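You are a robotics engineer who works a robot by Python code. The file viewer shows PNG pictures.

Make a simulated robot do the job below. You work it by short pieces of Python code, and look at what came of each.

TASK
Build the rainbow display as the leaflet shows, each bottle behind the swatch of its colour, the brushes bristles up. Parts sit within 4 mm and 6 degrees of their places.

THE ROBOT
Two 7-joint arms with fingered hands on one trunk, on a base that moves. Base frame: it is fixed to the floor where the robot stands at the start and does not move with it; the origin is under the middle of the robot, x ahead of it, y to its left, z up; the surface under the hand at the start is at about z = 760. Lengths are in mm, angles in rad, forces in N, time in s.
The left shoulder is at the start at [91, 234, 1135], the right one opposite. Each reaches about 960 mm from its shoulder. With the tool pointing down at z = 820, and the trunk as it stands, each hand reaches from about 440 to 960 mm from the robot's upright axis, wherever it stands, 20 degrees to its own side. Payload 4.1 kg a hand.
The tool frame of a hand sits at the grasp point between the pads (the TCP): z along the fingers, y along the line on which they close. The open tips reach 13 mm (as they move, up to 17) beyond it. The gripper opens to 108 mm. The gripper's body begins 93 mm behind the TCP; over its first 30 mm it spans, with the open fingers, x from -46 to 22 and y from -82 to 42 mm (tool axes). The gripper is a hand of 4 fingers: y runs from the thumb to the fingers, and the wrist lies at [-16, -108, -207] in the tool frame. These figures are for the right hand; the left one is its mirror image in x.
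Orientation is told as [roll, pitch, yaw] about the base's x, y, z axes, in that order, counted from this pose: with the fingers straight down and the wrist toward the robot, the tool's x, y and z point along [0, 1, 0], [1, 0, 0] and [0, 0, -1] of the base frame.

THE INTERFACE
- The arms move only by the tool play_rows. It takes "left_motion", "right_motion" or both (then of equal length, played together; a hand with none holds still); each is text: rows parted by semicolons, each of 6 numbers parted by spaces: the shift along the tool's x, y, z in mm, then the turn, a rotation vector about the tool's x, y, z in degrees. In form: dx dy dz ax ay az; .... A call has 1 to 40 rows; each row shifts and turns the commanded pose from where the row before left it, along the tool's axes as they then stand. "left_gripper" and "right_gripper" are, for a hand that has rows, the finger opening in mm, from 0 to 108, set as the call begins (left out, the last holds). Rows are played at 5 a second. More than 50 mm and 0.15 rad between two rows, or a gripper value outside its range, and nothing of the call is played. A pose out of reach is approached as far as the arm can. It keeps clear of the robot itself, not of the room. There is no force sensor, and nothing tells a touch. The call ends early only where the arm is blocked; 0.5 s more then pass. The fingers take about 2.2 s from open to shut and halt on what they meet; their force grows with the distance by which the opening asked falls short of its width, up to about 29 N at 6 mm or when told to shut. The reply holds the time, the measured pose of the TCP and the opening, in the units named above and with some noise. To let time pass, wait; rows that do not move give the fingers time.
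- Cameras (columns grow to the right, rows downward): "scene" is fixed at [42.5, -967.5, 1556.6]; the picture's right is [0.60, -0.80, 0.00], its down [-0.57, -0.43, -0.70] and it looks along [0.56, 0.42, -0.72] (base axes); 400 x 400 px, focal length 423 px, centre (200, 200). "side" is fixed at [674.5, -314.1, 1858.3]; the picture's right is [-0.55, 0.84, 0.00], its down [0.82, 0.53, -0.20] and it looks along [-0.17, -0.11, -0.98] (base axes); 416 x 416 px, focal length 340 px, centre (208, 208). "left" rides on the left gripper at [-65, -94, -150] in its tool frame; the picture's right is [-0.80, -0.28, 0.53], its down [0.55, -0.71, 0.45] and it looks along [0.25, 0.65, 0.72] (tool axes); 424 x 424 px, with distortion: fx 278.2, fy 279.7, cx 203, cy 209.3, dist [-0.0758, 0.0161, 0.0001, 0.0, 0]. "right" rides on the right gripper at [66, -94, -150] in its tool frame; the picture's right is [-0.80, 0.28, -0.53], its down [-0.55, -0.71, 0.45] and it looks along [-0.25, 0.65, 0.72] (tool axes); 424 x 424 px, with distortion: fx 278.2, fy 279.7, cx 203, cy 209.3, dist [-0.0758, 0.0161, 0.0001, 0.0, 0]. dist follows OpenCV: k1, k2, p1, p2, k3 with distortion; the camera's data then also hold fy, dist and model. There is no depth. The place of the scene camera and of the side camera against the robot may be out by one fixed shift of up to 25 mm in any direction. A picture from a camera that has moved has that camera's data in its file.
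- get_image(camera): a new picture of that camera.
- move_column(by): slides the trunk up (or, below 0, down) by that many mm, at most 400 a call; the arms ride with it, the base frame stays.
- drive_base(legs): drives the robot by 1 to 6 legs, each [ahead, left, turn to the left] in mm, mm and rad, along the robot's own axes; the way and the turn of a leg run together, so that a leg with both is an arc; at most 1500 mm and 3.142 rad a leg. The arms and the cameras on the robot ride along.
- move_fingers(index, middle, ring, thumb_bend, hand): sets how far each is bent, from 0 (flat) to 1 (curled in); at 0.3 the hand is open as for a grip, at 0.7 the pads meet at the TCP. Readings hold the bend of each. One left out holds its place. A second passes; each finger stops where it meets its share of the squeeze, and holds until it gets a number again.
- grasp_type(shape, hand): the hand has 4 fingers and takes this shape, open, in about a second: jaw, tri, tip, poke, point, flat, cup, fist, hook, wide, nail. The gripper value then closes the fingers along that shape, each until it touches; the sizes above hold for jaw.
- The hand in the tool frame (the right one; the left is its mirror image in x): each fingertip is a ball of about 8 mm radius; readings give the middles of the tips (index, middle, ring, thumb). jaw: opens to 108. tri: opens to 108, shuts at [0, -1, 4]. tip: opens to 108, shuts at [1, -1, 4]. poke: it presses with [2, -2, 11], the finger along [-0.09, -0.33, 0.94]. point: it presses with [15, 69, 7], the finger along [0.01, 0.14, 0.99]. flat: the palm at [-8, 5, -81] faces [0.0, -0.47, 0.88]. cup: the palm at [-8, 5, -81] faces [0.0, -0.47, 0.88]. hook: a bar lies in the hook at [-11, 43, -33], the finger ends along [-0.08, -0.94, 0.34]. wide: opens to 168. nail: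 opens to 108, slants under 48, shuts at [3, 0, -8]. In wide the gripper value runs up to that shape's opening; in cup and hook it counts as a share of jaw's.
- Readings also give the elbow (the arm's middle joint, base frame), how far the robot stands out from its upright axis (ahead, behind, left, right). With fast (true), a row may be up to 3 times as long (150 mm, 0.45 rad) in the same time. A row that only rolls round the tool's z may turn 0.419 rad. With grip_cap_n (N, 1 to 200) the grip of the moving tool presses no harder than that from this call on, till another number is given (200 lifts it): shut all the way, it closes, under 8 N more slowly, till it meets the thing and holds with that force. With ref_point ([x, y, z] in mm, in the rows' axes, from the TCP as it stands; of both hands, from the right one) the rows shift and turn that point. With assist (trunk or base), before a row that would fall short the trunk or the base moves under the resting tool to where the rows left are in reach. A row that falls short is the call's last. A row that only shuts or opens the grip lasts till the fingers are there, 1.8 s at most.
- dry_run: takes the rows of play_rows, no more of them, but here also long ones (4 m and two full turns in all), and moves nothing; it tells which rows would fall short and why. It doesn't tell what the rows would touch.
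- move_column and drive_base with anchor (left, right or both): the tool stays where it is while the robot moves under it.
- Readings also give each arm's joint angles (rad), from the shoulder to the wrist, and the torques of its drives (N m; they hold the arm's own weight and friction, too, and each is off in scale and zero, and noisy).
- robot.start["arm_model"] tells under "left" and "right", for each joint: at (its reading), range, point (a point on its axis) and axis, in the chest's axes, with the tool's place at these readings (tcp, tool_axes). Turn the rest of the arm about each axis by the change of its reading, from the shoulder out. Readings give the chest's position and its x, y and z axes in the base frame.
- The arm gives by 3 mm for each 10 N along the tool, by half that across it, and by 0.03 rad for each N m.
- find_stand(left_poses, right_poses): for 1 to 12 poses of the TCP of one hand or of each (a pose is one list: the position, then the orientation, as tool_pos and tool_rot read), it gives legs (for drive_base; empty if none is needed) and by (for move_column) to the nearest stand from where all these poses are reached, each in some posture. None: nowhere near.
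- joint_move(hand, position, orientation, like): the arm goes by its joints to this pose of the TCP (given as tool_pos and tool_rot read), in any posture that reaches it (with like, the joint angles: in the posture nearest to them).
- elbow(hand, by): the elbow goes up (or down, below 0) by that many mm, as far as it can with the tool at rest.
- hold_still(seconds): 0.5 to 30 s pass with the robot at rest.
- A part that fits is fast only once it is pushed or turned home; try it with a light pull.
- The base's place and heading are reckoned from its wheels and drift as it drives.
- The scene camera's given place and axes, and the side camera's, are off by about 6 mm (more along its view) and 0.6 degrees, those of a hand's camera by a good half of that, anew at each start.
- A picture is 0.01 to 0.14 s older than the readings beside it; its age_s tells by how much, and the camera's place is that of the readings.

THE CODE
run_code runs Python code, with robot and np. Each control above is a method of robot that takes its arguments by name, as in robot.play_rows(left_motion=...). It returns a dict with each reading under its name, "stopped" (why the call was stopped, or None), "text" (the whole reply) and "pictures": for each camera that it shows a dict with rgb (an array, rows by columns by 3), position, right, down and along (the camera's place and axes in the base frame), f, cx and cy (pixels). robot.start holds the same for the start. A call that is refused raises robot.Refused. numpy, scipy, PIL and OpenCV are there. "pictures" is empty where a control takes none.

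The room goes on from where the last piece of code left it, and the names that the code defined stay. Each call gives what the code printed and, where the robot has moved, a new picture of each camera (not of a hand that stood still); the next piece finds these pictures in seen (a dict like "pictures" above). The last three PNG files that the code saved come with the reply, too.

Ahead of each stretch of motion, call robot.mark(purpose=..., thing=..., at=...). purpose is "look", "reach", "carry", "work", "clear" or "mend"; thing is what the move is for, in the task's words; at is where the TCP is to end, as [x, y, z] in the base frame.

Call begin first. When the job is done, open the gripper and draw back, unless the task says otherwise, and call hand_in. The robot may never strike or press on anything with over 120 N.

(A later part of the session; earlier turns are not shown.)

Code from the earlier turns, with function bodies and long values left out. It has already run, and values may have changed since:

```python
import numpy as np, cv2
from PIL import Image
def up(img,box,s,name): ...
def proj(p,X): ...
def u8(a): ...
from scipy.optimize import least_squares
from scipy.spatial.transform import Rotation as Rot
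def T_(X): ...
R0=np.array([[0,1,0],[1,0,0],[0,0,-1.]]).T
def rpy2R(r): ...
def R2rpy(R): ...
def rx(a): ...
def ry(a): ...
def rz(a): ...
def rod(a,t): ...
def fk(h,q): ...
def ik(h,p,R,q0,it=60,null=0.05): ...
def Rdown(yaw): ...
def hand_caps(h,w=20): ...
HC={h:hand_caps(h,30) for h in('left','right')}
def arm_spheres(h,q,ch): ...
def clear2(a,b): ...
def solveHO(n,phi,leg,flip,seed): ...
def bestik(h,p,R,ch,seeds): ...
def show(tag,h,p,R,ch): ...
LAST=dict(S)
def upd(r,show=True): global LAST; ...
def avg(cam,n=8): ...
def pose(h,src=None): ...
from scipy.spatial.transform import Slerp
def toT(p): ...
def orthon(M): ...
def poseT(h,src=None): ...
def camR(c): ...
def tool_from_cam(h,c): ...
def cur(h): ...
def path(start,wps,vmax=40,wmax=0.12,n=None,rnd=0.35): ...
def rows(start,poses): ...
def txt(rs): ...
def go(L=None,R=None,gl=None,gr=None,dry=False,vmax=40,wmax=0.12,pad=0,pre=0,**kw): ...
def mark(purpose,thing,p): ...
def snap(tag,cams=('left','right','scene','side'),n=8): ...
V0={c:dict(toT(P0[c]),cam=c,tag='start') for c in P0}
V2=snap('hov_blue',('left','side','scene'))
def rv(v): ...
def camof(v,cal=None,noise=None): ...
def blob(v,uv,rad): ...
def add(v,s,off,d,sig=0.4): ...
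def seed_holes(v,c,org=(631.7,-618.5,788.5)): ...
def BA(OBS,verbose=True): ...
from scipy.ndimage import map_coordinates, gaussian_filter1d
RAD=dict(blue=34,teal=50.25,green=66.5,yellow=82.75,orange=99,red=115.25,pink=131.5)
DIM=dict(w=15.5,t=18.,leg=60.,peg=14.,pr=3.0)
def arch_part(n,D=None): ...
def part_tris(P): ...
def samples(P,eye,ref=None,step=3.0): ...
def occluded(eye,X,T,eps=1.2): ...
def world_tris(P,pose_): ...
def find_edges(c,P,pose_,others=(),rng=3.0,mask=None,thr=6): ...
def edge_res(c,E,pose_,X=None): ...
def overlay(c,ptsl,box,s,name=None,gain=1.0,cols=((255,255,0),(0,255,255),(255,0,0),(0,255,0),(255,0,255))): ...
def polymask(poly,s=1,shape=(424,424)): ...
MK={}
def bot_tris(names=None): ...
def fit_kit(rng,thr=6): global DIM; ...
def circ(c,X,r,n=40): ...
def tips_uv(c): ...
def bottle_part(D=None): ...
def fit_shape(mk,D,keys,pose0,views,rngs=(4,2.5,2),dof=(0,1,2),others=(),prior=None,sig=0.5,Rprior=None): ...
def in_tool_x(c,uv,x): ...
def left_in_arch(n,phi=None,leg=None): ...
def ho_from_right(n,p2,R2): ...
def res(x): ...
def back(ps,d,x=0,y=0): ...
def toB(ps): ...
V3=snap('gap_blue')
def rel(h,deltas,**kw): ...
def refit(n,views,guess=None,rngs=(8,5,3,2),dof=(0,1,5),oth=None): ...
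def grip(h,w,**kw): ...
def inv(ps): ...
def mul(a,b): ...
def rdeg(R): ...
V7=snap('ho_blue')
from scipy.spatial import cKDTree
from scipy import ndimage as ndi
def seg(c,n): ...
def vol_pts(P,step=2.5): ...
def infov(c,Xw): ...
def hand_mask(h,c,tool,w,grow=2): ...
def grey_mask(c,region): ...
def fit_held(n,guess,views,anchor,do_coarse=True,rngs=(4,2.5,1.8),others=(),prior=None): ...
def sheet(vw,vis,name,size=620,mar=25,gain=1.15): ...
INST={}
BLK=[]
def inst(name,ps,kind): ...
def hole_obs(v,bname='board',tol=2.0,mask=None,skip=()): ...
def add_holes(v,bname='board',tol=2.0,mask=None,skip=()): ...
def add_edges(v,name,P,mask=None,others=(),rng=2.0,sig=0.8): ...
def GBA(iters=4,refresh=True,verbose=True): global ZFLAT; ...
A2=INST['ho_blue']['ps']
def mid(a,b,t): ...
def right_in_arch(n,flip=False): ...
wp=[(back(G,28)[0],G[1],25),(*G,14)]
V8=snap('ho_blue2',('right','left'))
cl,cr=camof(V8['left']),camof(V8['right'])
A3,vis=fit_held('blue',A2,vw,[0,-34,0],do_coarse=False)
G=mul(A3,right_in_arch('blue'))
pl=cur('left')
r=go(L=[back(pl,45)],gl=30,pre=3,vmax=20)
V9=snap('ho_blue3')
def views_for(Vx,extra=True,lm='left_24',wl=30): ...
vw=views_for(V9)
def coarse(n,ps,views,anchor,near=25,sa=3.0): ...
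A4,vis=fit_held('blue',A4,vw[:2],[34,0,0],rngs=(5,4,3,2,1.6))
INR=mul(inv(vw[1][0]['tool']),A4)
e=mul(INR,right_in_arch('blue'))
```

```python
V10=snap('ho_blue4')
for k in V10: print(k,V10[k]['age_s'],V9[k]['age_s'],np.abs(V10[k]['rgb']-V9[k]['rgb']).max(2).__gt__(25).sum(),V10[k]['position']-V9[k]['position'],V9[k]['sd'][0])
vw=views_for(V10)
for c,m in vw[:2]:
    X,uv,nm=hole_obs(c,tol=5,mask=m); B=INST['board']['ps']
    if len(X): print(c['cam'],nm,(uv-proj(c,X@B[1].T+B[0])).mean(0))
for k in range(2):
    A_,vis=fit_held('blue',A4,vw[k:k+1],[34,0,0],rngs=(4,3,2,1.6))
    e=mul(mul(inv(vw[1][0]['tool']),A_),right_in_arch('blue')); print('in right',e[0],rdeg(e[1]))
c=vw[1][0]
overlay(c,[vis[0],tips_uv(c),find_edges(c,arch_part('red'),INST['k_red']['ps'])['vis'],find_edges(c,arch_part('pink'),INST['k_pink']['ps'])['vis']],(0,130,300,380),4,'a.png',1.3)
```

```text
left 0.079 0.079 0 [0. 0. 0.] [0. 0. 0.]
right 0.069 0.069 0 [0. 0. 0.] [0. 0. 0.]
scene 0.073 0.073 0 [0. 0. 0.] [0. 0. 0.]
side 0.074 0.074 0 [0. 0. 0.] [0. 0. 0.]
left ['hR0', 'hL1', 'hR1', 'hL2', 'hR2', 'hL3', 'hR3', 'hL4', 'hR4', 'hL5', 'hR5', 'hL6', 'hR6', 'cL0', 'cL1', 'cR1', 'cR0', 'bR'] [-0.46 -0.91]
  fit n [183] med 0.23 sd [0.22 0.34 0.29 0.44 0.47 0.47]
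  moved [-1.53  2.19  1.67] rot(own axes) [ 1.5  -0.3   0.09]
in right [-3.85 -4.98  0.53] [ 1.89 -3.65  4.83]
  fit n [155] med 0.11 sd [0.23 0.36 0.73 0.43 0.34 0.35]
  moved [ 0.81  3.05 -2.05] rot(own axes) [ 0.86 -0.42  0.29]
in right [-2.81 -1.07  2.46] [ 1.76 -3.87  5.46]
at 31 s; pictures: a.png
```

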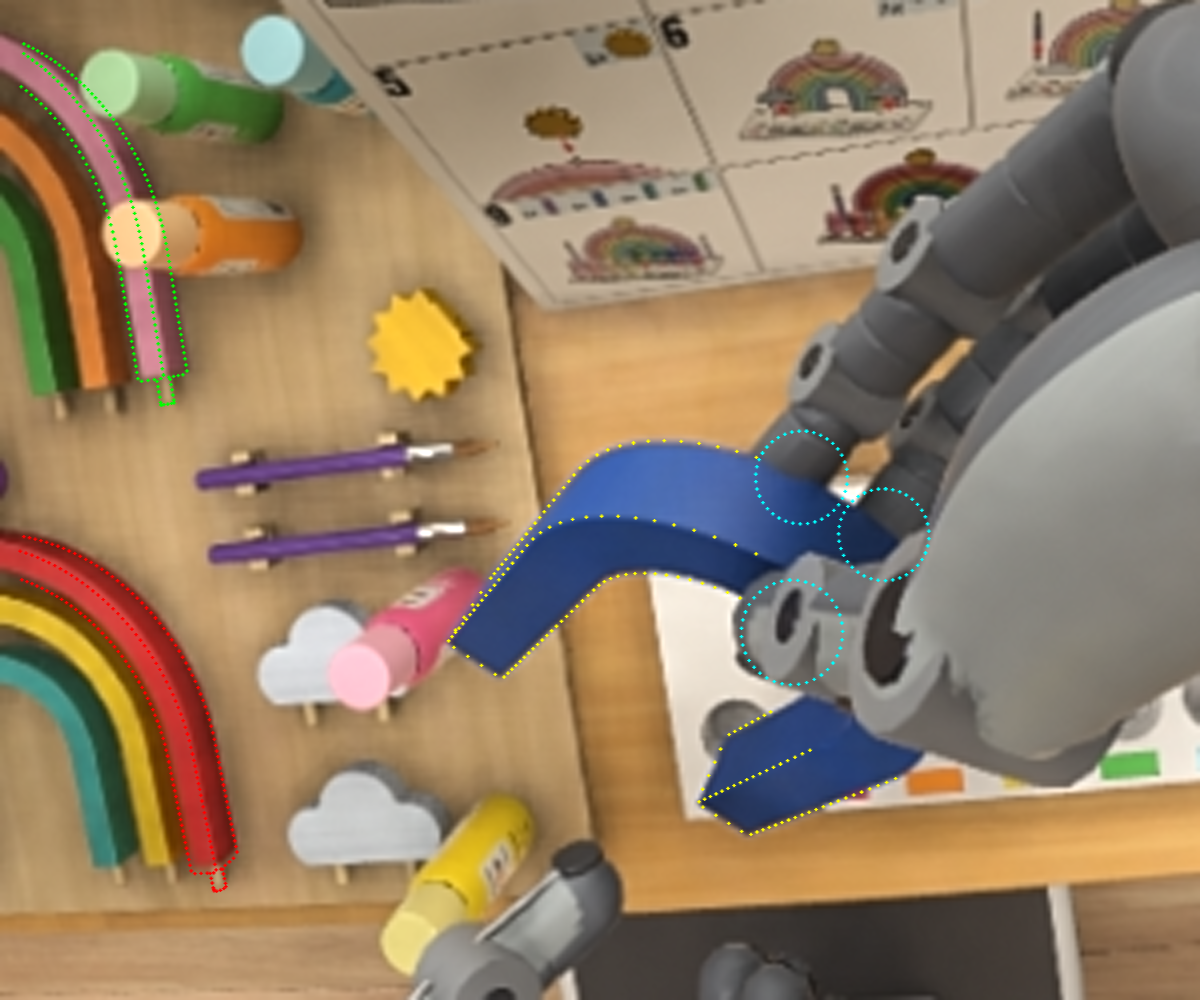

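```python
keys=['w','t','leg','peg','dr','pr']; D0={**DIM,'dr':0.}
mk=lambda D:arch_part('blue',D)
vw7=[(camof(V7['left']),MK['left_shut']),(camof(V7['right']),MK['right_48']|hand_mask('left',camof(V7['right']),camof(V7['left'])['tool'],8,0))]
for tag,ps,v in[('V7',A2,vw7),('V7L',A2,vw7[:1]),('V9',A4,vw[:2]),('V9L',A4,vw[:1]),('V9R',A_,vw[1:2]),('V3',INST['k_blue']['ps'],[(camof(V3['left']),MK['left_24']),(camof(V2['left']),MK['left_24']),(camof(V0['right']),None)])]:
    k=keys if len(v)>1 else ['w','t','leg','peg','pr']
    ps2,D,vis=fit_shape(mk,D0,k,ps,v,rngs=(5,4,3,2,1.6),dof=range(6))
    e=mul(mul(inv(vw[1][0]['tool']),ps2),right_in_arch('blue'))
    print(tag,{a:round(float(b),2) for a,b in D.items()},e[0] if tag[:2]=='V9' else ps2[0]-ps[0])
```

```text
fit n [211, 162] med 0.09 sd [0.09 0.13 0.14 0.23 0.26 0.28 0.09 0.2  0.2  0.14 0.09 0.08]
V7 {'w': 14.29, 't': 17.25, 'leg': 61.71, 'peg': 13.75, 'pr': 3.05, 'dr': 0.16} [ 0.07 -0.05 -0.22]
  fit n [212] med 0.07 sd [0.59 0.95 0.12 0.35 0.59 0.38 0.13 0.24 0.71 0.15 0.07]
V7L {'w': 14.25, 't': 17.28, 'leg': 61.68, 'peg': 13.68, 'pr': 3.02, 'dr': 0.0} [-0.19  0.59  0.08]
  fit n [184, 60] med 0.11 sd [0.17 0.23 0.31 0.3  0.36 0.36 0.13 0.33 0.37 0.15 0.1  0.09]
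V9 {'w': 14.42, 't': 17.72, 'leg': 62.79, 'peg': 14.15, 'pr': 3.03, 'dr': 0.61} [-5.03 -1.93 -1.47]
  fit n [184] med 0.08 sd [0.78 1.09 0.33 0.54 0.77 0.51 0.15 0.42 0.92 0.15 0.09]
V9L {'w': 14.09, 't': 17.3, 'leg': 61.72, 'peg': 13.83, 'pr': 2.98, 'dr': 0.0} [-3.34 -5.67  0.98]
  fit n [155] med 0.05 sd [ 0.5   0.77  1.51  0.95  0.79  0.34  0.2   0.39  2.06 20.   20.  ]
V9R {'w': 14.26, 't': 17.28, 'leg': 62.47, 'peg': 13.2, 'pr': 3.0, 'dr': 0.0} [-2.52 -1.94  0.82]
  fit n [223, 232, 253] med 0.1 sd [0.22 0.07 0.2  0.38 0.38 0.12 0.09 0.24 0.23 0.13 0.05 0.07]
V3 {'w': 14.27, 't': 17.42, 'leg': 61.68, 'peg': 13.9, 'pr': 2.76, 'dr': 0.08} [-0.18  0.    0.12]
at 31 s; pictures: none, as the robot has not moved
```

```python
DIM.update(w=14.3,t=17.35,leg=61.7,peg=13.8,pr=3.0)
cr=vw[1][0]
A_,vis=fit_held('blue',A_,vw[1:2],[34,0,0],rngs=(3,2,1.6))
INR=mul(inv(cr['tool']),A_); e=mul(INR,right_in_arch('blue')); print('in right',e[0],rdeg(e[1]))
UP=np.array([[0,0,1],[0,1,0],[-1,0,0.]]).T
def seat(h=0,B=None):
    B=B or INST['board']['ps']; return mul(B,(np.array([0,0,DIM['leg']+h]),UP))
def simulate(ps,q0s,others=None):
    qs={h:np.array(q0s[h]) for h in ps}; chp=T_(np.array(LAST['chest position'])); out=[]
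    n=max(len(v) for v in ps.values())
    for i in range(n):
        sp={}
        for h in('left','right'):
            if h in ps and len(ps[h]):
                p,R=ps[h][min(i,len(ps[h])-1)]; qs[h]=ik(h,p-chp,R,qs[h],it=12)[0]
            sp[h]=arm_spheres(h,qs[h] if h in qs else np.array(LAST[h+'_joint angles']),chp)
        out.append(round(clear2(sp['left'],sp['right'])))
    print('arm-arm clearance',out)
QS=lambda:{h:LAST[h+'_joint angles'] for h in('left','right')}
T=mul(seat(13.8+7),inv(INR)); print(T[0],rdeg(T[1]@R0.T))
pr=cur('right'); pl=cur('left')
wr=[(np.array([670,-610,1030.]),mid(pr,T,0.75)[1]),(T[0]+[0,0,50],T[1]),(*T,22)]
LV=(np.array([690,-410,915.]),Rdown(-90))
wl=[(np.array([615,-420,1060.]),mid(pl,LV,0.4)[1]),LV]
ps=go(L=wl,R=wr,dry=True); simulate(ps,QS())
```

```text
fit n [156] med 0.05 sd [0.22 0.36 0.7  0.4  0.34 0.33]
  moved [ 0.23 -0.44  1.15] rot(own axes) [ 0.19  0.03 -0.15]
in right [-2.61 -1.64  1.35] [ 1.79 -3.72  5.27]
[ 633.98 -613.64  909.31] [ 3.72 -1.79  4.98]
14 rows; every row is in reach
left fingertips at the last pose, as now bent (base frame): [[548.0, -595.0, 912.0], [565.0, -600.0, 912.0], [582.0, -604.0, 916.0], [568.0, -553.0, 913.0]]
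right fingertips at the last pose, as now bent (base frame): [[467.0, -753.0, 907.0], [461.0, -771.0, 907.0], [441.0, -787.0, 980.0], [438.0, -753.0, 909.0]]
arm-arm clearance [65, 68, 67, 75, 90, 104, 115, 122, 122, 123, 125, 127, 128, 128]
at 31 s; pictures: scene, side
```

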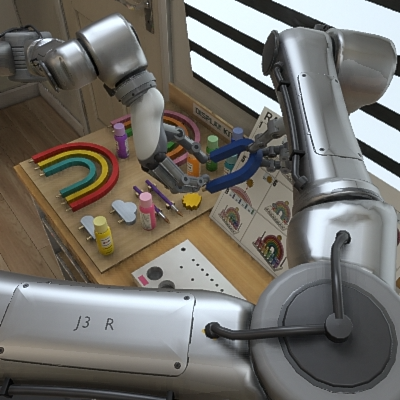

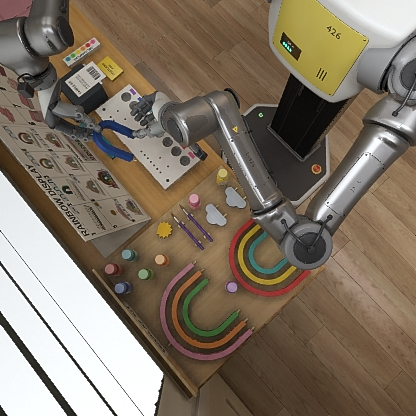

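```python
def held_clear(ps,h,P,IN):
    o='left' if h=='right' else 'right'; X=part_tris(P).reshape(-1,3)[::5]; out=[]; So,ro=HC[o]; po=cur(o)
    for i,(p,R) in enumerate(ps[h]):
        A=mul((p,R),IN); Xw=X@A[1].T+A[0]
        q,Q=ps[o][min(i,len(ps[o])-1)] if o in ps and len(ps[o]) else po
        out.append((round(clear2((Xw,np.zeros(len(Xw))),(So@Q.T+q,ro))),round(Xw[:,2].min())))
    print('held: clearance, lowest z',out); return min(a for a,b in out)
if held_clear(ps,'right',arch_part('blue'),INR)>12:
    mark('carry','blue arch',T[0])
    r=go(L=wl,R=wr,pad=2); print(r['right_fingertips'])
    V11=snap('pre_blue')
    MK['left_30']=polymask([(0,470),(260,380),(380,380),(570,520),(670,680),(650,750),(570,800),(600,850),(690,870),(700,940),(660,985),(430,1035),(215,850),(0,1130)],3)
    vw=views_for(V11,lm='left_30')
    A5,vis=fit_held('blue',mul(vw[1][0]['tool'],INR),vw[:2],[34,0,0])
    sheet(vw,[find_edges(c,arch_part('blue'),A5,[],2,m)['vis'] for c,m in vw],'a.png')
```

```text
held: clearance, lowest z [(27, 1014), (42, 1003), (65, 986), (77, 970), (82, 955), (88, 941), (93, 928), (97, 914), (107, 890), (119, 861), (131, 836), (135, 814), (138, 800), (139, 795)]
left at [ 690.83 -411.05  916.26] err [ 0.83 -1.05  1.26] rot err [ 0.04 -0.12 -0.09] read [ 0.23  0.31 -0.16] w 31.2 q [ 57.  26. -49.  98.  76. -73. -21.] t 34.5
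right at [ 633.66 -612.59  911.21] err [-0.32  1.05  1.9 ] rot err [ 0.25  0.23 -0.01] read [ 1.23 -0.79 -1.01] w 8.8 q [ 46.  76. -72. 135.  26. -61.  85.] t 34.5
[[9.3, 12.1, 3.9], [-9.6, 11.6, 4.3], [-28.4, -5.1, -71.3], [-0.8, -16.4, 2.0]]
  fit n [156, 161] med 0.1 sd [0.13 0.15 0.34 0.37 0.25 0.23]
  moved [ 0.32  0.79 -0.3 ] rot(own axes) [ 5.89  1.69 -2.54]
at 35 s; pictures: scene, right, left, side, a.png
```

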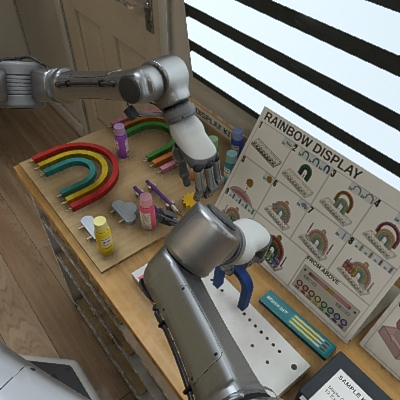

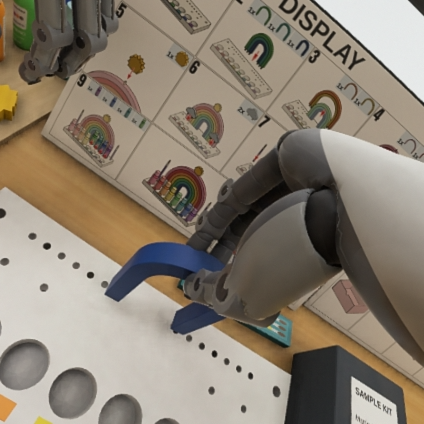

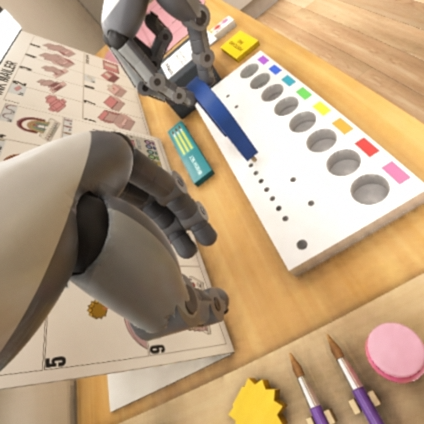

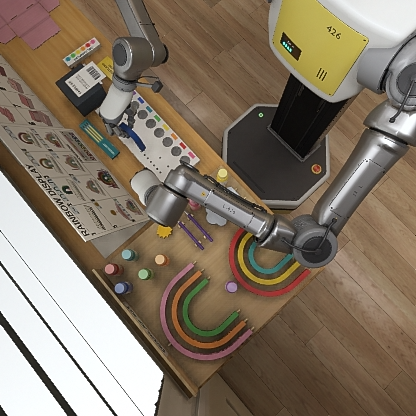

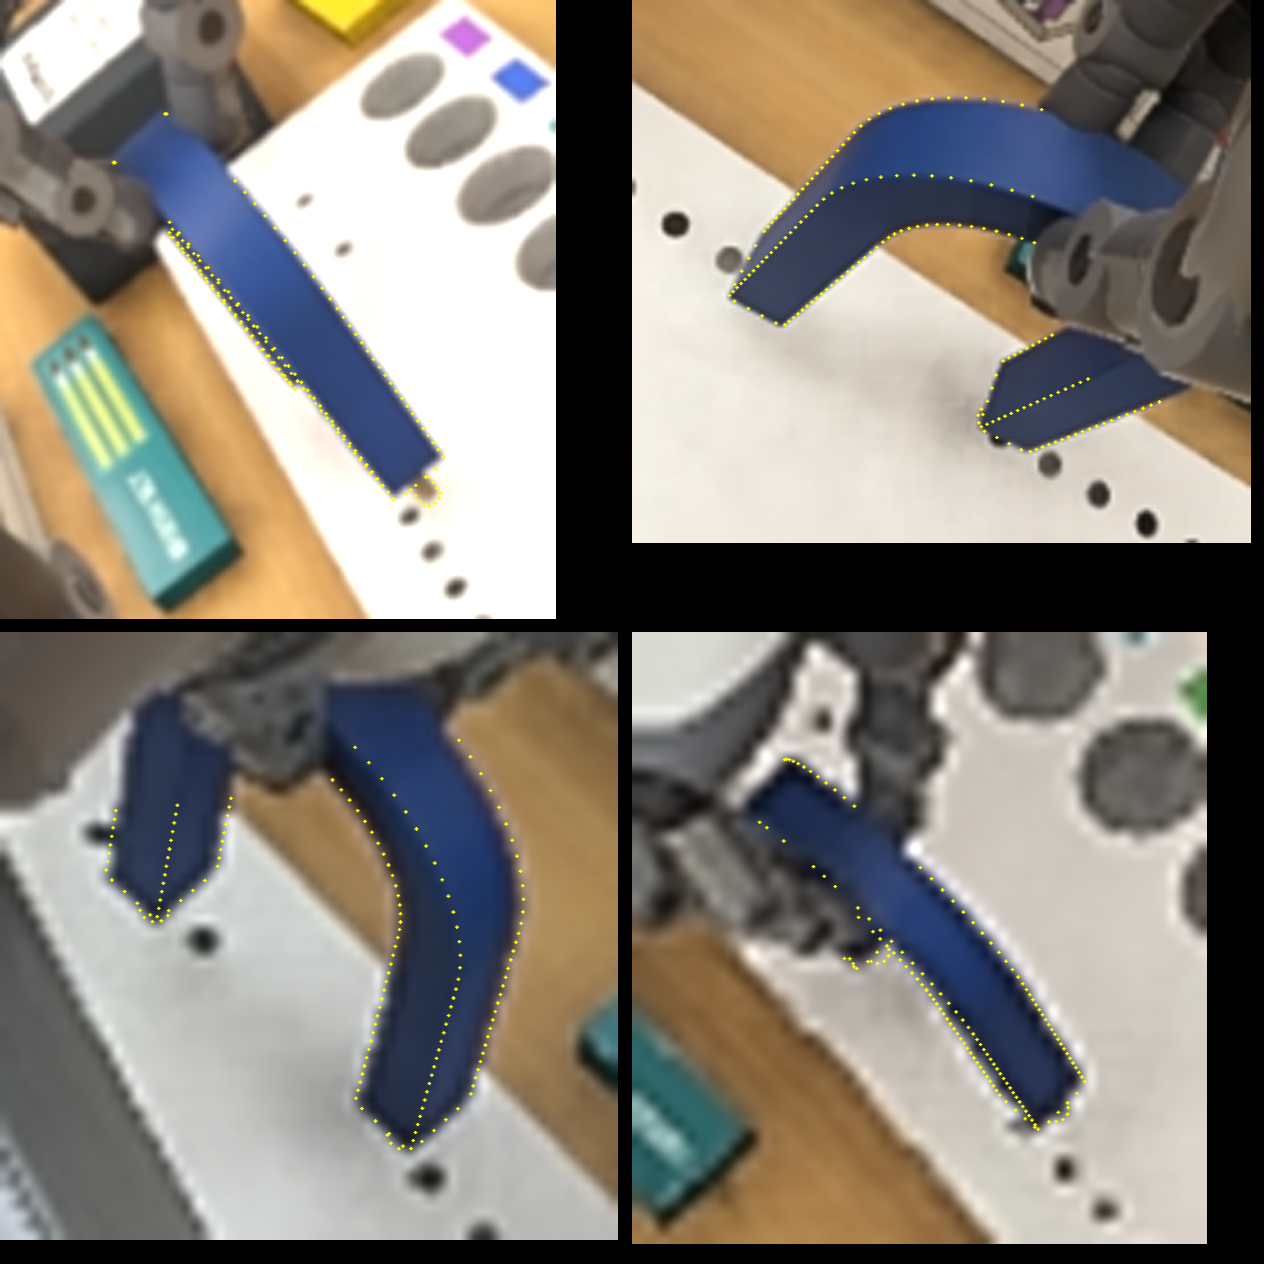

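```python
for b in BLK:
    if b['kind']=='edges':
        n=b['inst'].split('_')[1]; b['P']=arch_part(n); E=find_edges(camof(b['v']),b['P'],INST[b['inst']]['ps'],b['others'],1.8,b['mask']); b.update(X=E['X'],tg=E['tg'],n=E['n'],w=E['w']/b['sig'])
def part_mask(c,P,ps,grow=3):
    m=np.zeros(c['rgb'].shape[:2],np.uint8); T=world_tris(P,ps); ok,uv=infov(c,T.reshape(-1,3)); d=(T.reshape(-1,3)-c['position']); ok=(d@c['along']>0.5*np.linalg.norm(d,axis=1)).reshape(-1,3).all(1)
    for t in uv.reshape(-1,3,2)[ok]: cv2.fillConvexPoly(m,np.int32(t),1)
    return ndi.binary_dilation(m>0,iterations=grow)
inst('pre_blue',A5,'free')
for k,(c_,m) in zip(('left','right','scene','side'),vw):
    add_edges(V11[k],'pre_blue',arch_part('blue'),m,rng=2)
    if k in('left','right'): print(add_holes(V11[k],mask=m|part_mask(c_,arch_part('blue'),A5,4),tol=2.5))
GBA(5)
def pegs(n,A,B=None):
    B=B or INST['board']['ps']; Q=mul(inv(B),A); o=[Q[0]+Q[1]@[-DIM['leg']-DIM['peg'],s*RAD[n],0]-[0,s*RAD[n],0] for s in(1,-1)]
    print('pegs L',o[0],'R',o[1],'tilt',rdeg(Q[1]@UP.T)); return o
pegs('blue',INST['pre_blue']['ps'])
print([(b['v']['cam'],b['v']['tag'],b['inst'],round(float(b['med']),2)) for b in BLK if b['inst'] in('board','ho_blue','pre_blue')])
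print(V11['left']['noise'],V11['right']['noise'])
```

```text
['hL0', 'hL1', 'hL2', 'hL3', 'hL4', 'hL5', 'hL6', 'cL0', 'cL1', 'cR1', 'cR0', 'bL']
['hL0', 'hR0', 'hL1', 'hR1', 'hL2', 'hR2', 'hL3', 'hR3', 'hL4', 'hR4', 'hR5', 'cL1', 'cR1', 'cR0', 'bR']
left [2.21 2.66 2.19] [ 0.09 -0.59  0.1 ] sd [0.33 0.35 0.39]
right [ 0.94 -0.12  2.55] [-0.    0.15 -0.18] sd [0.41 0.4  0.39]
scene [ 6.57  1.56 -9.7 ] [-0.37 -0.32 -0.19] sd [0.83 0.6  0.8 ]
side [ 3.57  6.5  -8.41] [-0.29 -0.48  0.06] sd [1.41 1.32 0.62]
zflat 778.0375339238955 drift [ 0.52 -1.34  0.  ] [('board', array([ 632.95, -616.94,  788.08]), array([ 0.06,  0.  , -0.27]))]
max view noise [0.61 0.83 0.45] [0.08 0.05 0.04]
pegs L [-7.85  6.27 10.24] R [-0.92  6.7   7.16] tilt [2.5  1.79 5.89]
[('scene', 'start', 'board', 0.08), ('right', 'start', 'board', 0.07), ('right', 'stand', 'board', 0.09), ('side', 'hov_blue', 'board', 0.07), ('right', 'gap_blue', 'board', 0.09), ('left', 'ho_blue', 'board', 0.04), ('left', 'ho_blue', 'ho_blue', 0.16), ('right', 'ho_blue', 'ho_blue', 0.19), ('scene', 'ho_blue', 'ho_blue', 0.12), ('side', 'ho_blue', 'ho_blue', 0.13), ('left', 'pre_blue', 'pre_blue', 0.16), ('left', 'pre_blue', 'board', 0.05), ('right', 'pre_blue', 'pre_blue', 0.11), ('right', 'pre_blue', 'board', 0.07), ('scene', 'pre_blue', 'pre_blue', 0.14), ('side', 'pre_blue', 'pre_blue', 0.11)]
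[-0.15  0.53 -0.29  0.   -0.   -0.  ] [-0.33 -0.36  0.12 -0.    0.    0.  ]
at 35 s; pictures: none, as the robot has not moved
```

```python
def register(v,mask,tol=2.0,verbose=False):
    "refine this view's small pose error from the board's holes"
    X,uv,nm=hole_obs(v,tol=tol,mask=mask); B=INST['board']['ps']
    if len(X)<3: return 0
    Xw=X@B[1].T+B[0]; sg=np.array([.5,.5,.5,.001,.001,.001])
    so=least_squares(lambda x:np.r_[((proj(camof(v,None,x*sg),Xw)-uv)/0.15).ravel(),x],np.zeros(6),loss='soft_l1')
    v['noise']=so.x*sg; print('  reg',v['cam'],len(X),v['noise'][:3],np.degrees(v['noise'][3:]),'res',round(float(np.median(np.abs(so.fun[:-6])))*.15,2)); return len(X)
PLACED={}
def placed_tris(): return [world_tris(P,ps) for P,ps in PLACED.values()]
def measure(n,tag,IN,lm='left_30',use=(0,1,2,3),do_coarse=True,name='a.png',wl=30):
    Vx=snap(tag); vw=views_for(Vx,lm=lm,wl=wl); A=mul(vw[1][0]['tool'],IN); P=arch_part(n)
    if do_coarse: A=coarse(n,A,vw[:2],[RAD[n],0,0])
    for k,(c,m) in zip(('left','right'),vw):
        m2=m|part_mask(c,P,A,4)
        for Pp,ps in PLACED.values(): m2|=part_mask(c,Pp,ps,3)
        register(Vx[k],m2)
    vw=views_for(Vx,lm=lm,wl=wl)
    for c,m in vw[2:]: c['wt']=0.4
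    B=INST['board']['ps']; lid=np.array([[[-126,186,0],[26,186,0],[26,-186,0]],[[-126,186,0],[26,-186,0],[-126,-186,0]]],float)@B[1].T+B[0]
    oth=placed_tris()+[lid]
    A,vis=fit_held(n,A,[vw[i] for i in use],[RAD[n],0,0],do_coarse=False,rngs=(3,2,1.5),others=oth)
    sheet(vw,[find_edges(c,P,A,oth,2,m)['vis'] for c,m in vw],name)
    IN2=mul(inv(vw[1][0]['tool']),A); e=mul(IN2,right_in_arch(n)); print('in right',e[0],rdeg(e[1])); pegs(n,A)
    return A,IN2,Vx
def aim(A,h,off=(0,0)):
    S_=seat(h); return mul(mul((S_[0]+[off[0],off[1],0],S_[1]),inv(A)),cur('right'))
A5=INST['pre_blue']['ps']; INR=mul(inv(camof(V11['right'])['tool']),A5)
T=aim(A5,13.8+2.5)
mark('carry','blue arch',T[0])
r=go(R=[T],vmax=4,wmax=0.04,pad=2); print(r['right_fingertips'])
A6,INR,V12=measure('blue','pre_blue2',INR)
```

```text
right at [ 633.22 -615.38  903.11] err [-1.26 -0.97 -1.98] rot err [ 0.05 -0.03 -0.13] read [1.49 0.71 1.69] w 9.0 q [ 46.  73. -74. 136.  21. -69.  91.] t 36.4
[[12.0, 10.1, 4.1], [-9.6, 11.6, 4.3], [-28.4, -5.1, -71.3], [-0.8, -16.4, 2.0]]
  reg left 11 [-0.02  0.79 -0.22] [ 0.01 -0.01 -0.04] res 0.06
  reg right 14 [ 0.89 -0.01  1.48] [-0.   -0.   -0.08] res 0.04
  fit n [77, 162, 152, 141] med 0.05 sd [0.14 0.15 0.29 0.35 0.23 0.27]
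  moved [ 2.72 -0.37 -7.88] rot(own axes) [ 0.38  4.89 -1.66]
in right [-1.45 -1.65  2.08] [ 3.13 -0.5  -2.01]
pegs L [-0.43  1.29  2.26] R [1.07 1.31 1.36] tilt [ 0.76 -0.36  1.26]
at 36 s; pictures: scene, right, side, a.png
```

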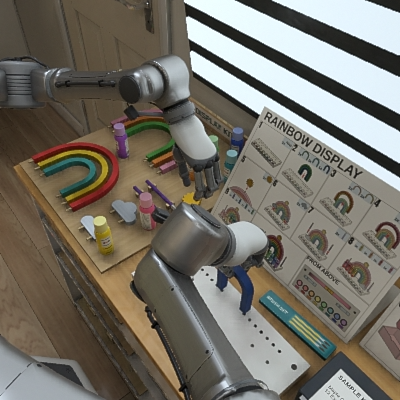

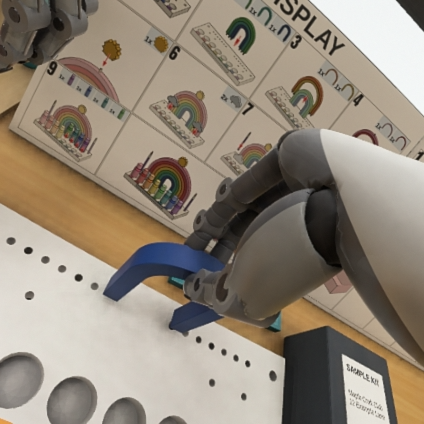

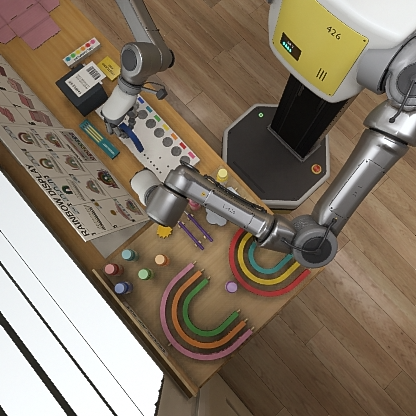

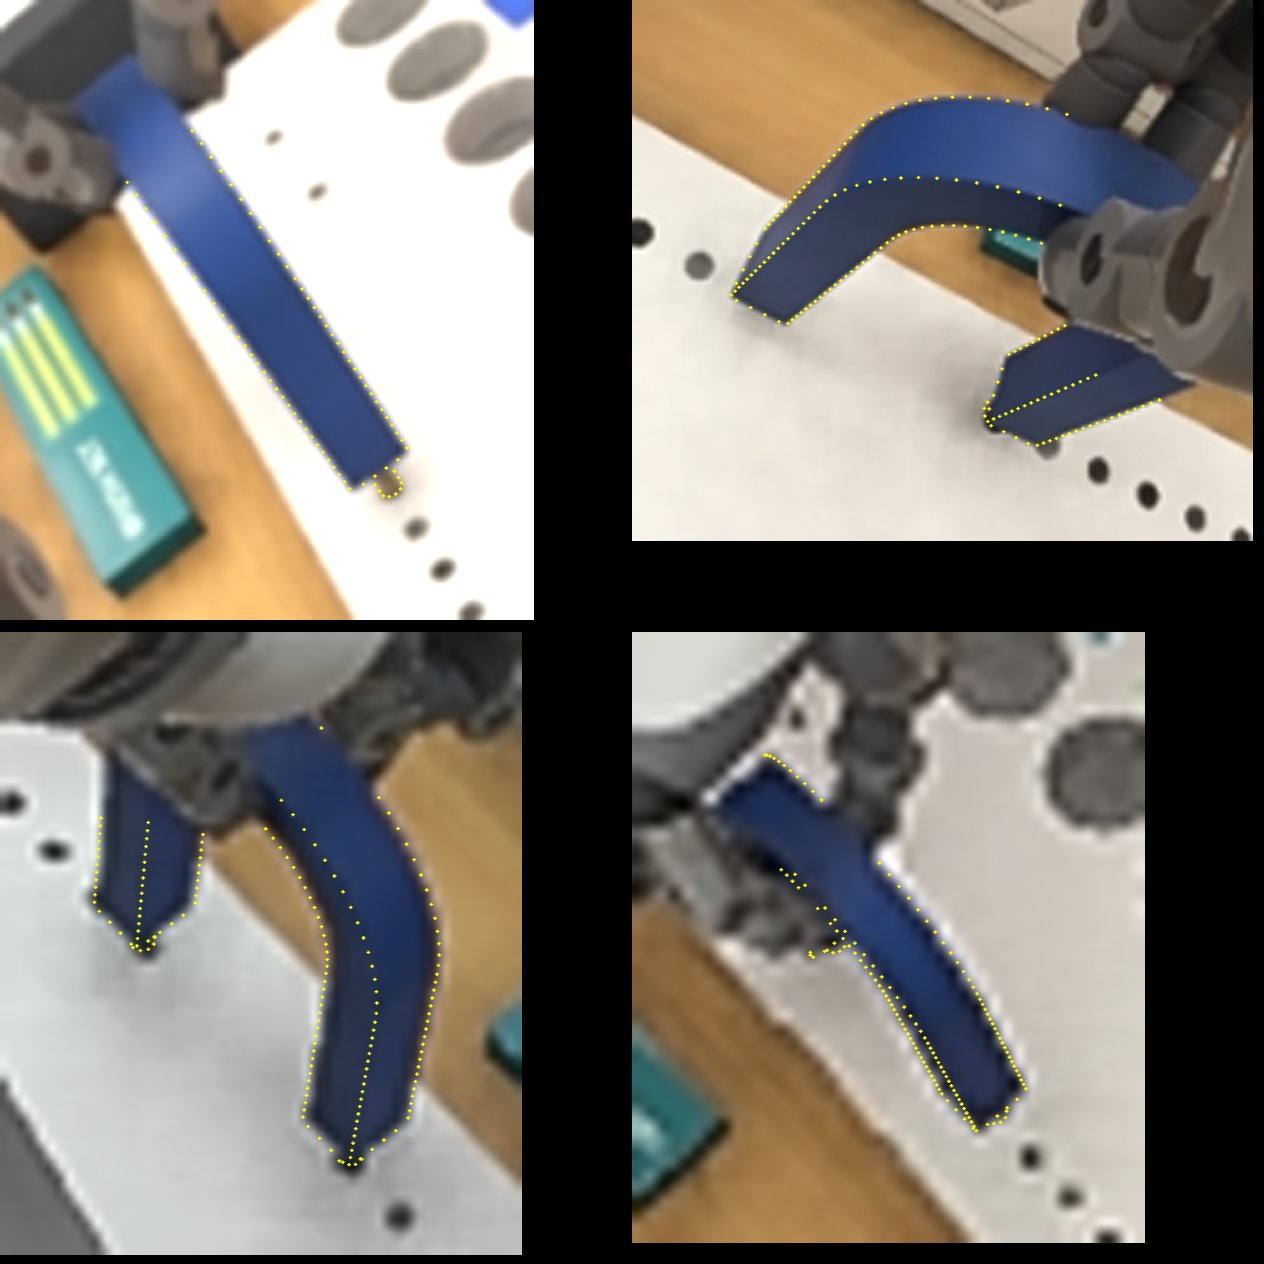

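```python
def coarse_ok(n,A,vw): return A
T1=aim(A6,13.8+1.5); T2=aim(A6,13.8-4)
mark('work','blue arch',aim(A6,0)[0])
tq0=LAST['right_joint torques']
r=go(R=[(*T1,1.2),(*T2,2.5)],wmax=0.02,pad=2); print(r['right_fingertips'],tq0,r['right_joint torques'])
A7,INR,V13=measure('blue','ins_blue',INR,do_coarse=False)
```

```text
right at [ 634.05 -615.21  898.13] err [ 0.41 -0.03  0.84] rot err [-0.15 -0.17  0.25] read [ 0.89  0.49 -0.03] w 9.1 q [ 46.  72. -74. 136.  20. -72.  91.] t 38.5
[[10.2, 10.9, 4.8], [-9.6, 11.6, 4.3], [-28.4, -5.1, -71.3], [-0.8, -16.4, 2.0]] [17.23, 8.91, 9.8, 2.16, -2.08, 0.16, -0.11] [16.84, 8.36, 9.54, 2.57, -2.13, 0.12, -0.16]
  reg left 11 [-0.1   0.78 -0.21] [ 0.   -0.   -0.04] res 0.04
  reg right 15 [-0.29  0.43  0.37] [-0.03  0.02 -0.02] res 0.04
  fit n [159, 157, 152, 129] med 0.04 sd [0.11 0.15 0.28 0.36 0.22 0.22]
  moved [-0.05  0.05  0.4 ] rot(own axes) [-1.21  0.02  0.11]
in right [-1.82 -1.39  2.06] [ 3.12 -0.61 -0.83]
pegs L [ 0.28 -0.5  -4.39] R [-0.77 -0.49 -4.08] tilt [-0.26 -0.15 -0.88]
at 39 s; pictures: scene, right, side, a.png
```

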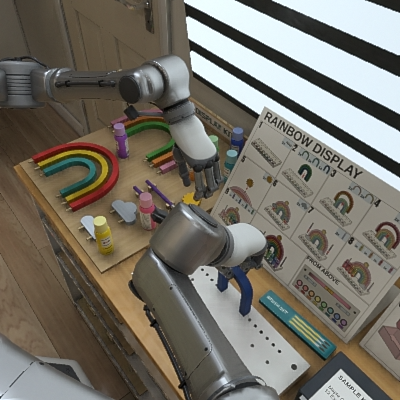

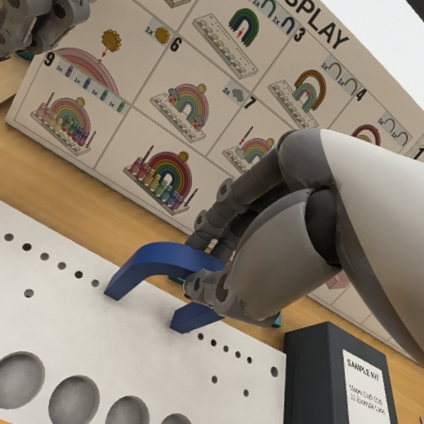

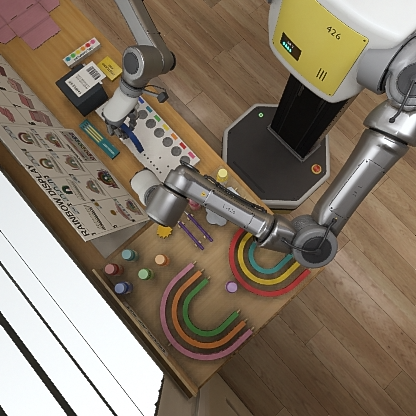

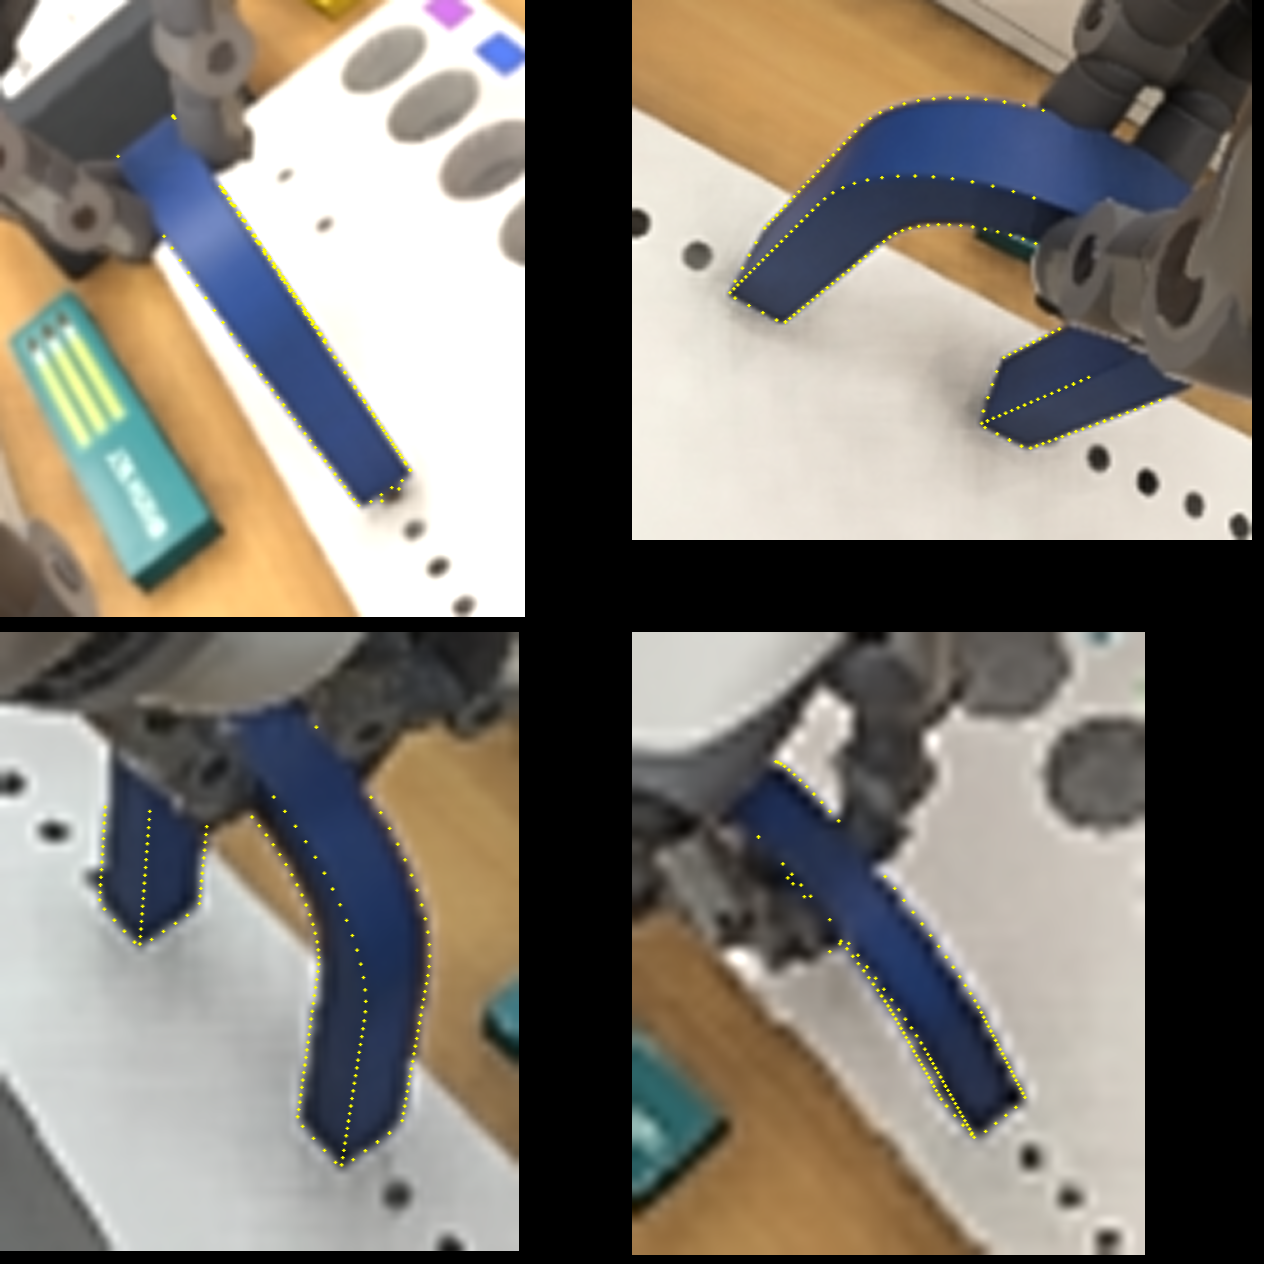

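```python
def force(h,tq0,r=None):
    r=r or LAST; p,R,P,A=fk(h,np.array(r[h+'_joint angles'])); J=np.cross(A,p-P)/1000
    d=np.array(r[h+'_joint torques'])-np.array(tq0); w=np.array([1,1,1,1,3,3,3.])
    return -np.linalg.lstsq(J*w[:,None],d*w,rcond=None)[0]
T2=aim(A7,-4)
r=go(R=[(*T2,4)],wmax=0.02,pad=2); print(r['right_fingertips'],force('right',tq0))
A8,INR2,V14=measure('blue','ins_blue2',INR,do_coarse=False)
```

```text
right at [ 634.85 -616.    887.91] err [ 0.29 -0.8   3.34] rot err [-0.23 -0.27 -0.36] read [1.53 0.95 1.19] w 9.3 q [ 45.  72. -74. 134.  19. -70.  91.] t 40.4
[[10.2, 10.9, 4.8], [-9.6, 11.6, 4.3], [-28.4, -5.1, -71.3], [-0.8, -16.4, 2.0]] [ 1.64 -0.26  7.84]
  reg left 9 [-0.18  0.78 -0.2 ] [ 0.01 -0.01 -0.01] res 0.05
  reg right 14 [0.04 1.06 1.27] [ 0.01  0.01 -0.02] res 0.03
  fit n [160, 155, 143, 120] med 0.05 sd [0.11 0.15 0.28 0.36 0.23 0.23]
  moved [-0.24  0.99  2.16] rot(own axes) [-0.19  0.65 -0.15]
in right [-1.9  -1.58  1.15] [ 3.76 -0.48 -0.65]
pegs L [ -0.02  -0.33 -12.69] R [ -0.65  -0.32 -12.64] tilt [-0.04  0.36 -0.53]
at 40 s; pictures: scene, right, side, a.png
```

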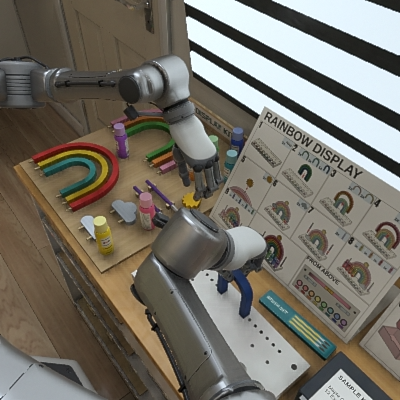

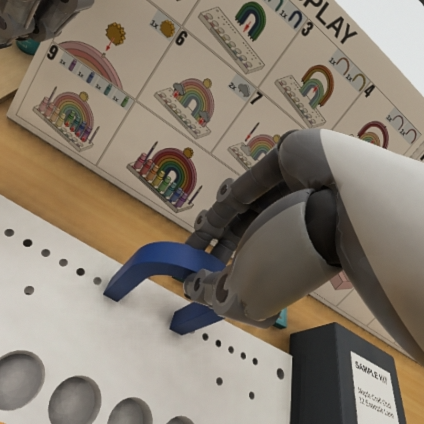

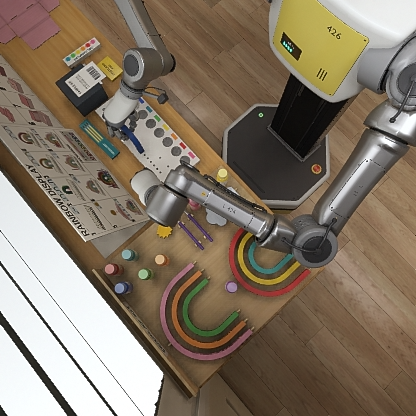

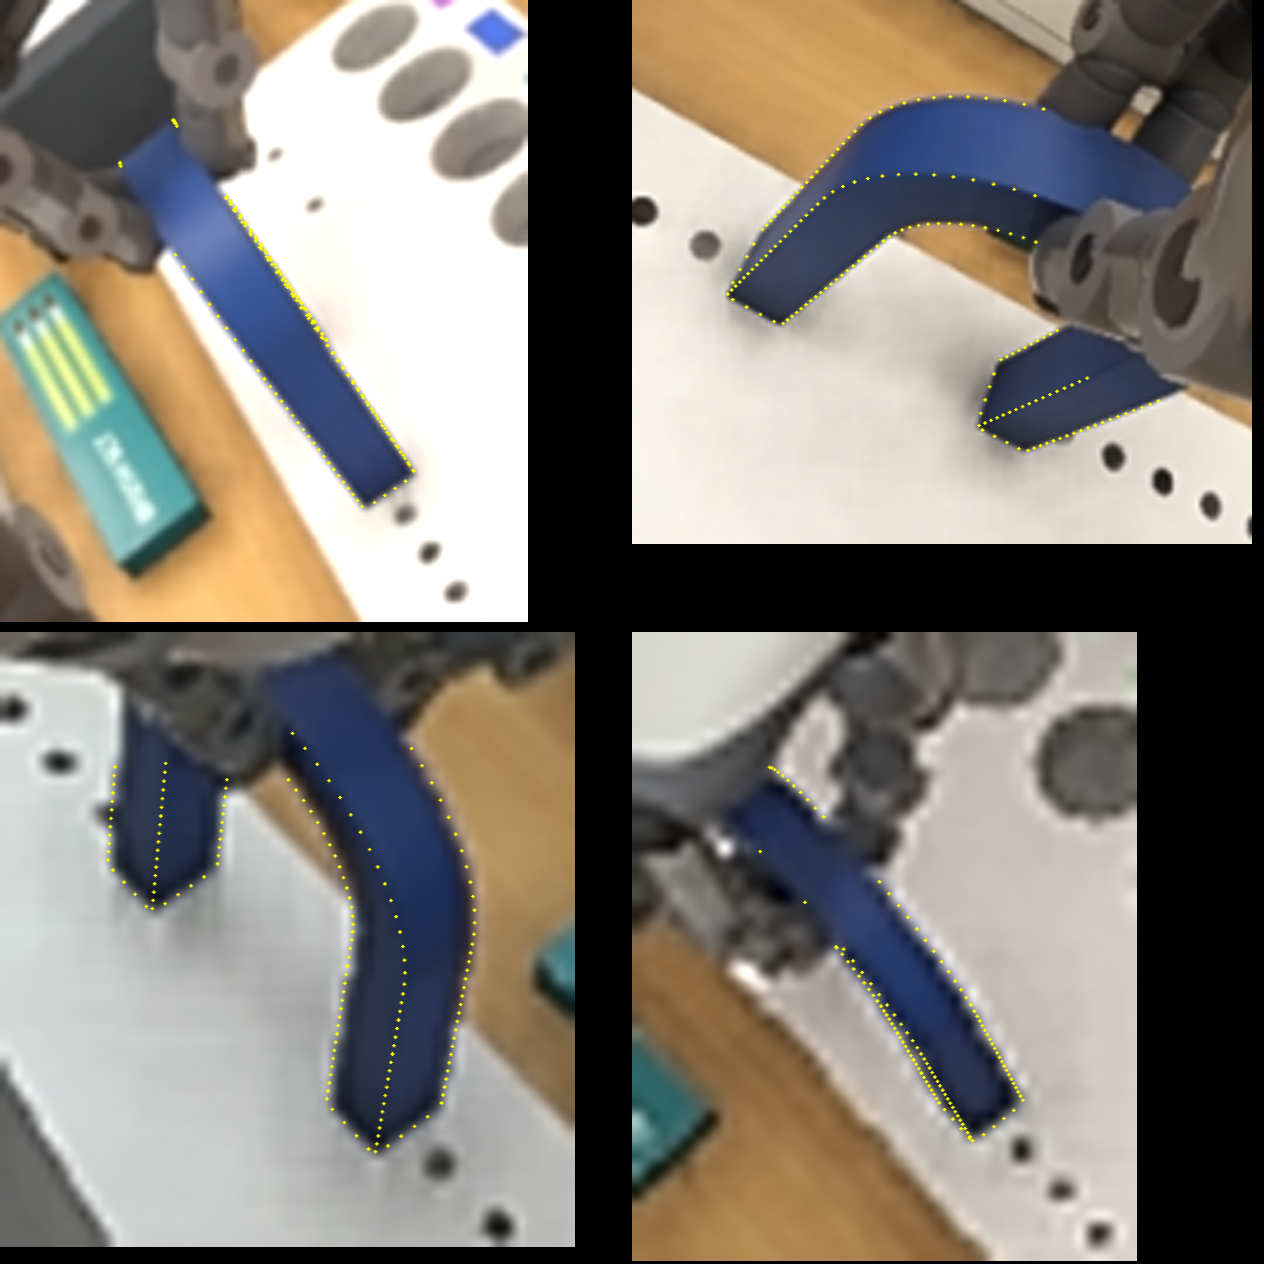

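```python
r=rel('right',[(0,0,-2),(0,0,-2),(0,0,-1),(0,0,0),(0,0,0)]); print(force('right',tq0))
A9,INR3,V15=measure('blue','ins_blue3',INR2,do_coarse=False)
```

```text
right at [ 635.13 -613.83  886.1 ] w 9.6 tips [[10.1, 10.2, 3.6], [-10.5, 10.2, 4.9], [-28.4, -5.1, -71.3], [-0.8, -16.4, 2.0]] tq [9.27, 6.13, 2.61, 1.01, 1.1, 0.36, -0.18] t 41.9
[ 2.33 -1.64 16.99]
  reg left 9 [-0.71  1.33 -0.27] [ 0.01  0.   -0.04] res 0.03
  reg right 15 [ 0.18 -0.55  1.29] [-0.08  0.01 -0.01] res 0.05
  fit n [159, 153, 144, 124] med 0.04 sd [0.11 0.15 0.28 0.36 0.23 0.23]
  moved [-0.16 -0.96  3.  ] rot(own axes) [0.   0.16 0.1 ]
in right [-2.3  -1.8  -0.58] [ 3.91 -0.5  -0.66]
pegs L [ -0.1   -0.21 -12.77] R [ -0.67  -0.2  -12.7 ] tilt [-0.06  0.44 -0.49]
at 42 s; pictures: scene, side, a.png
```

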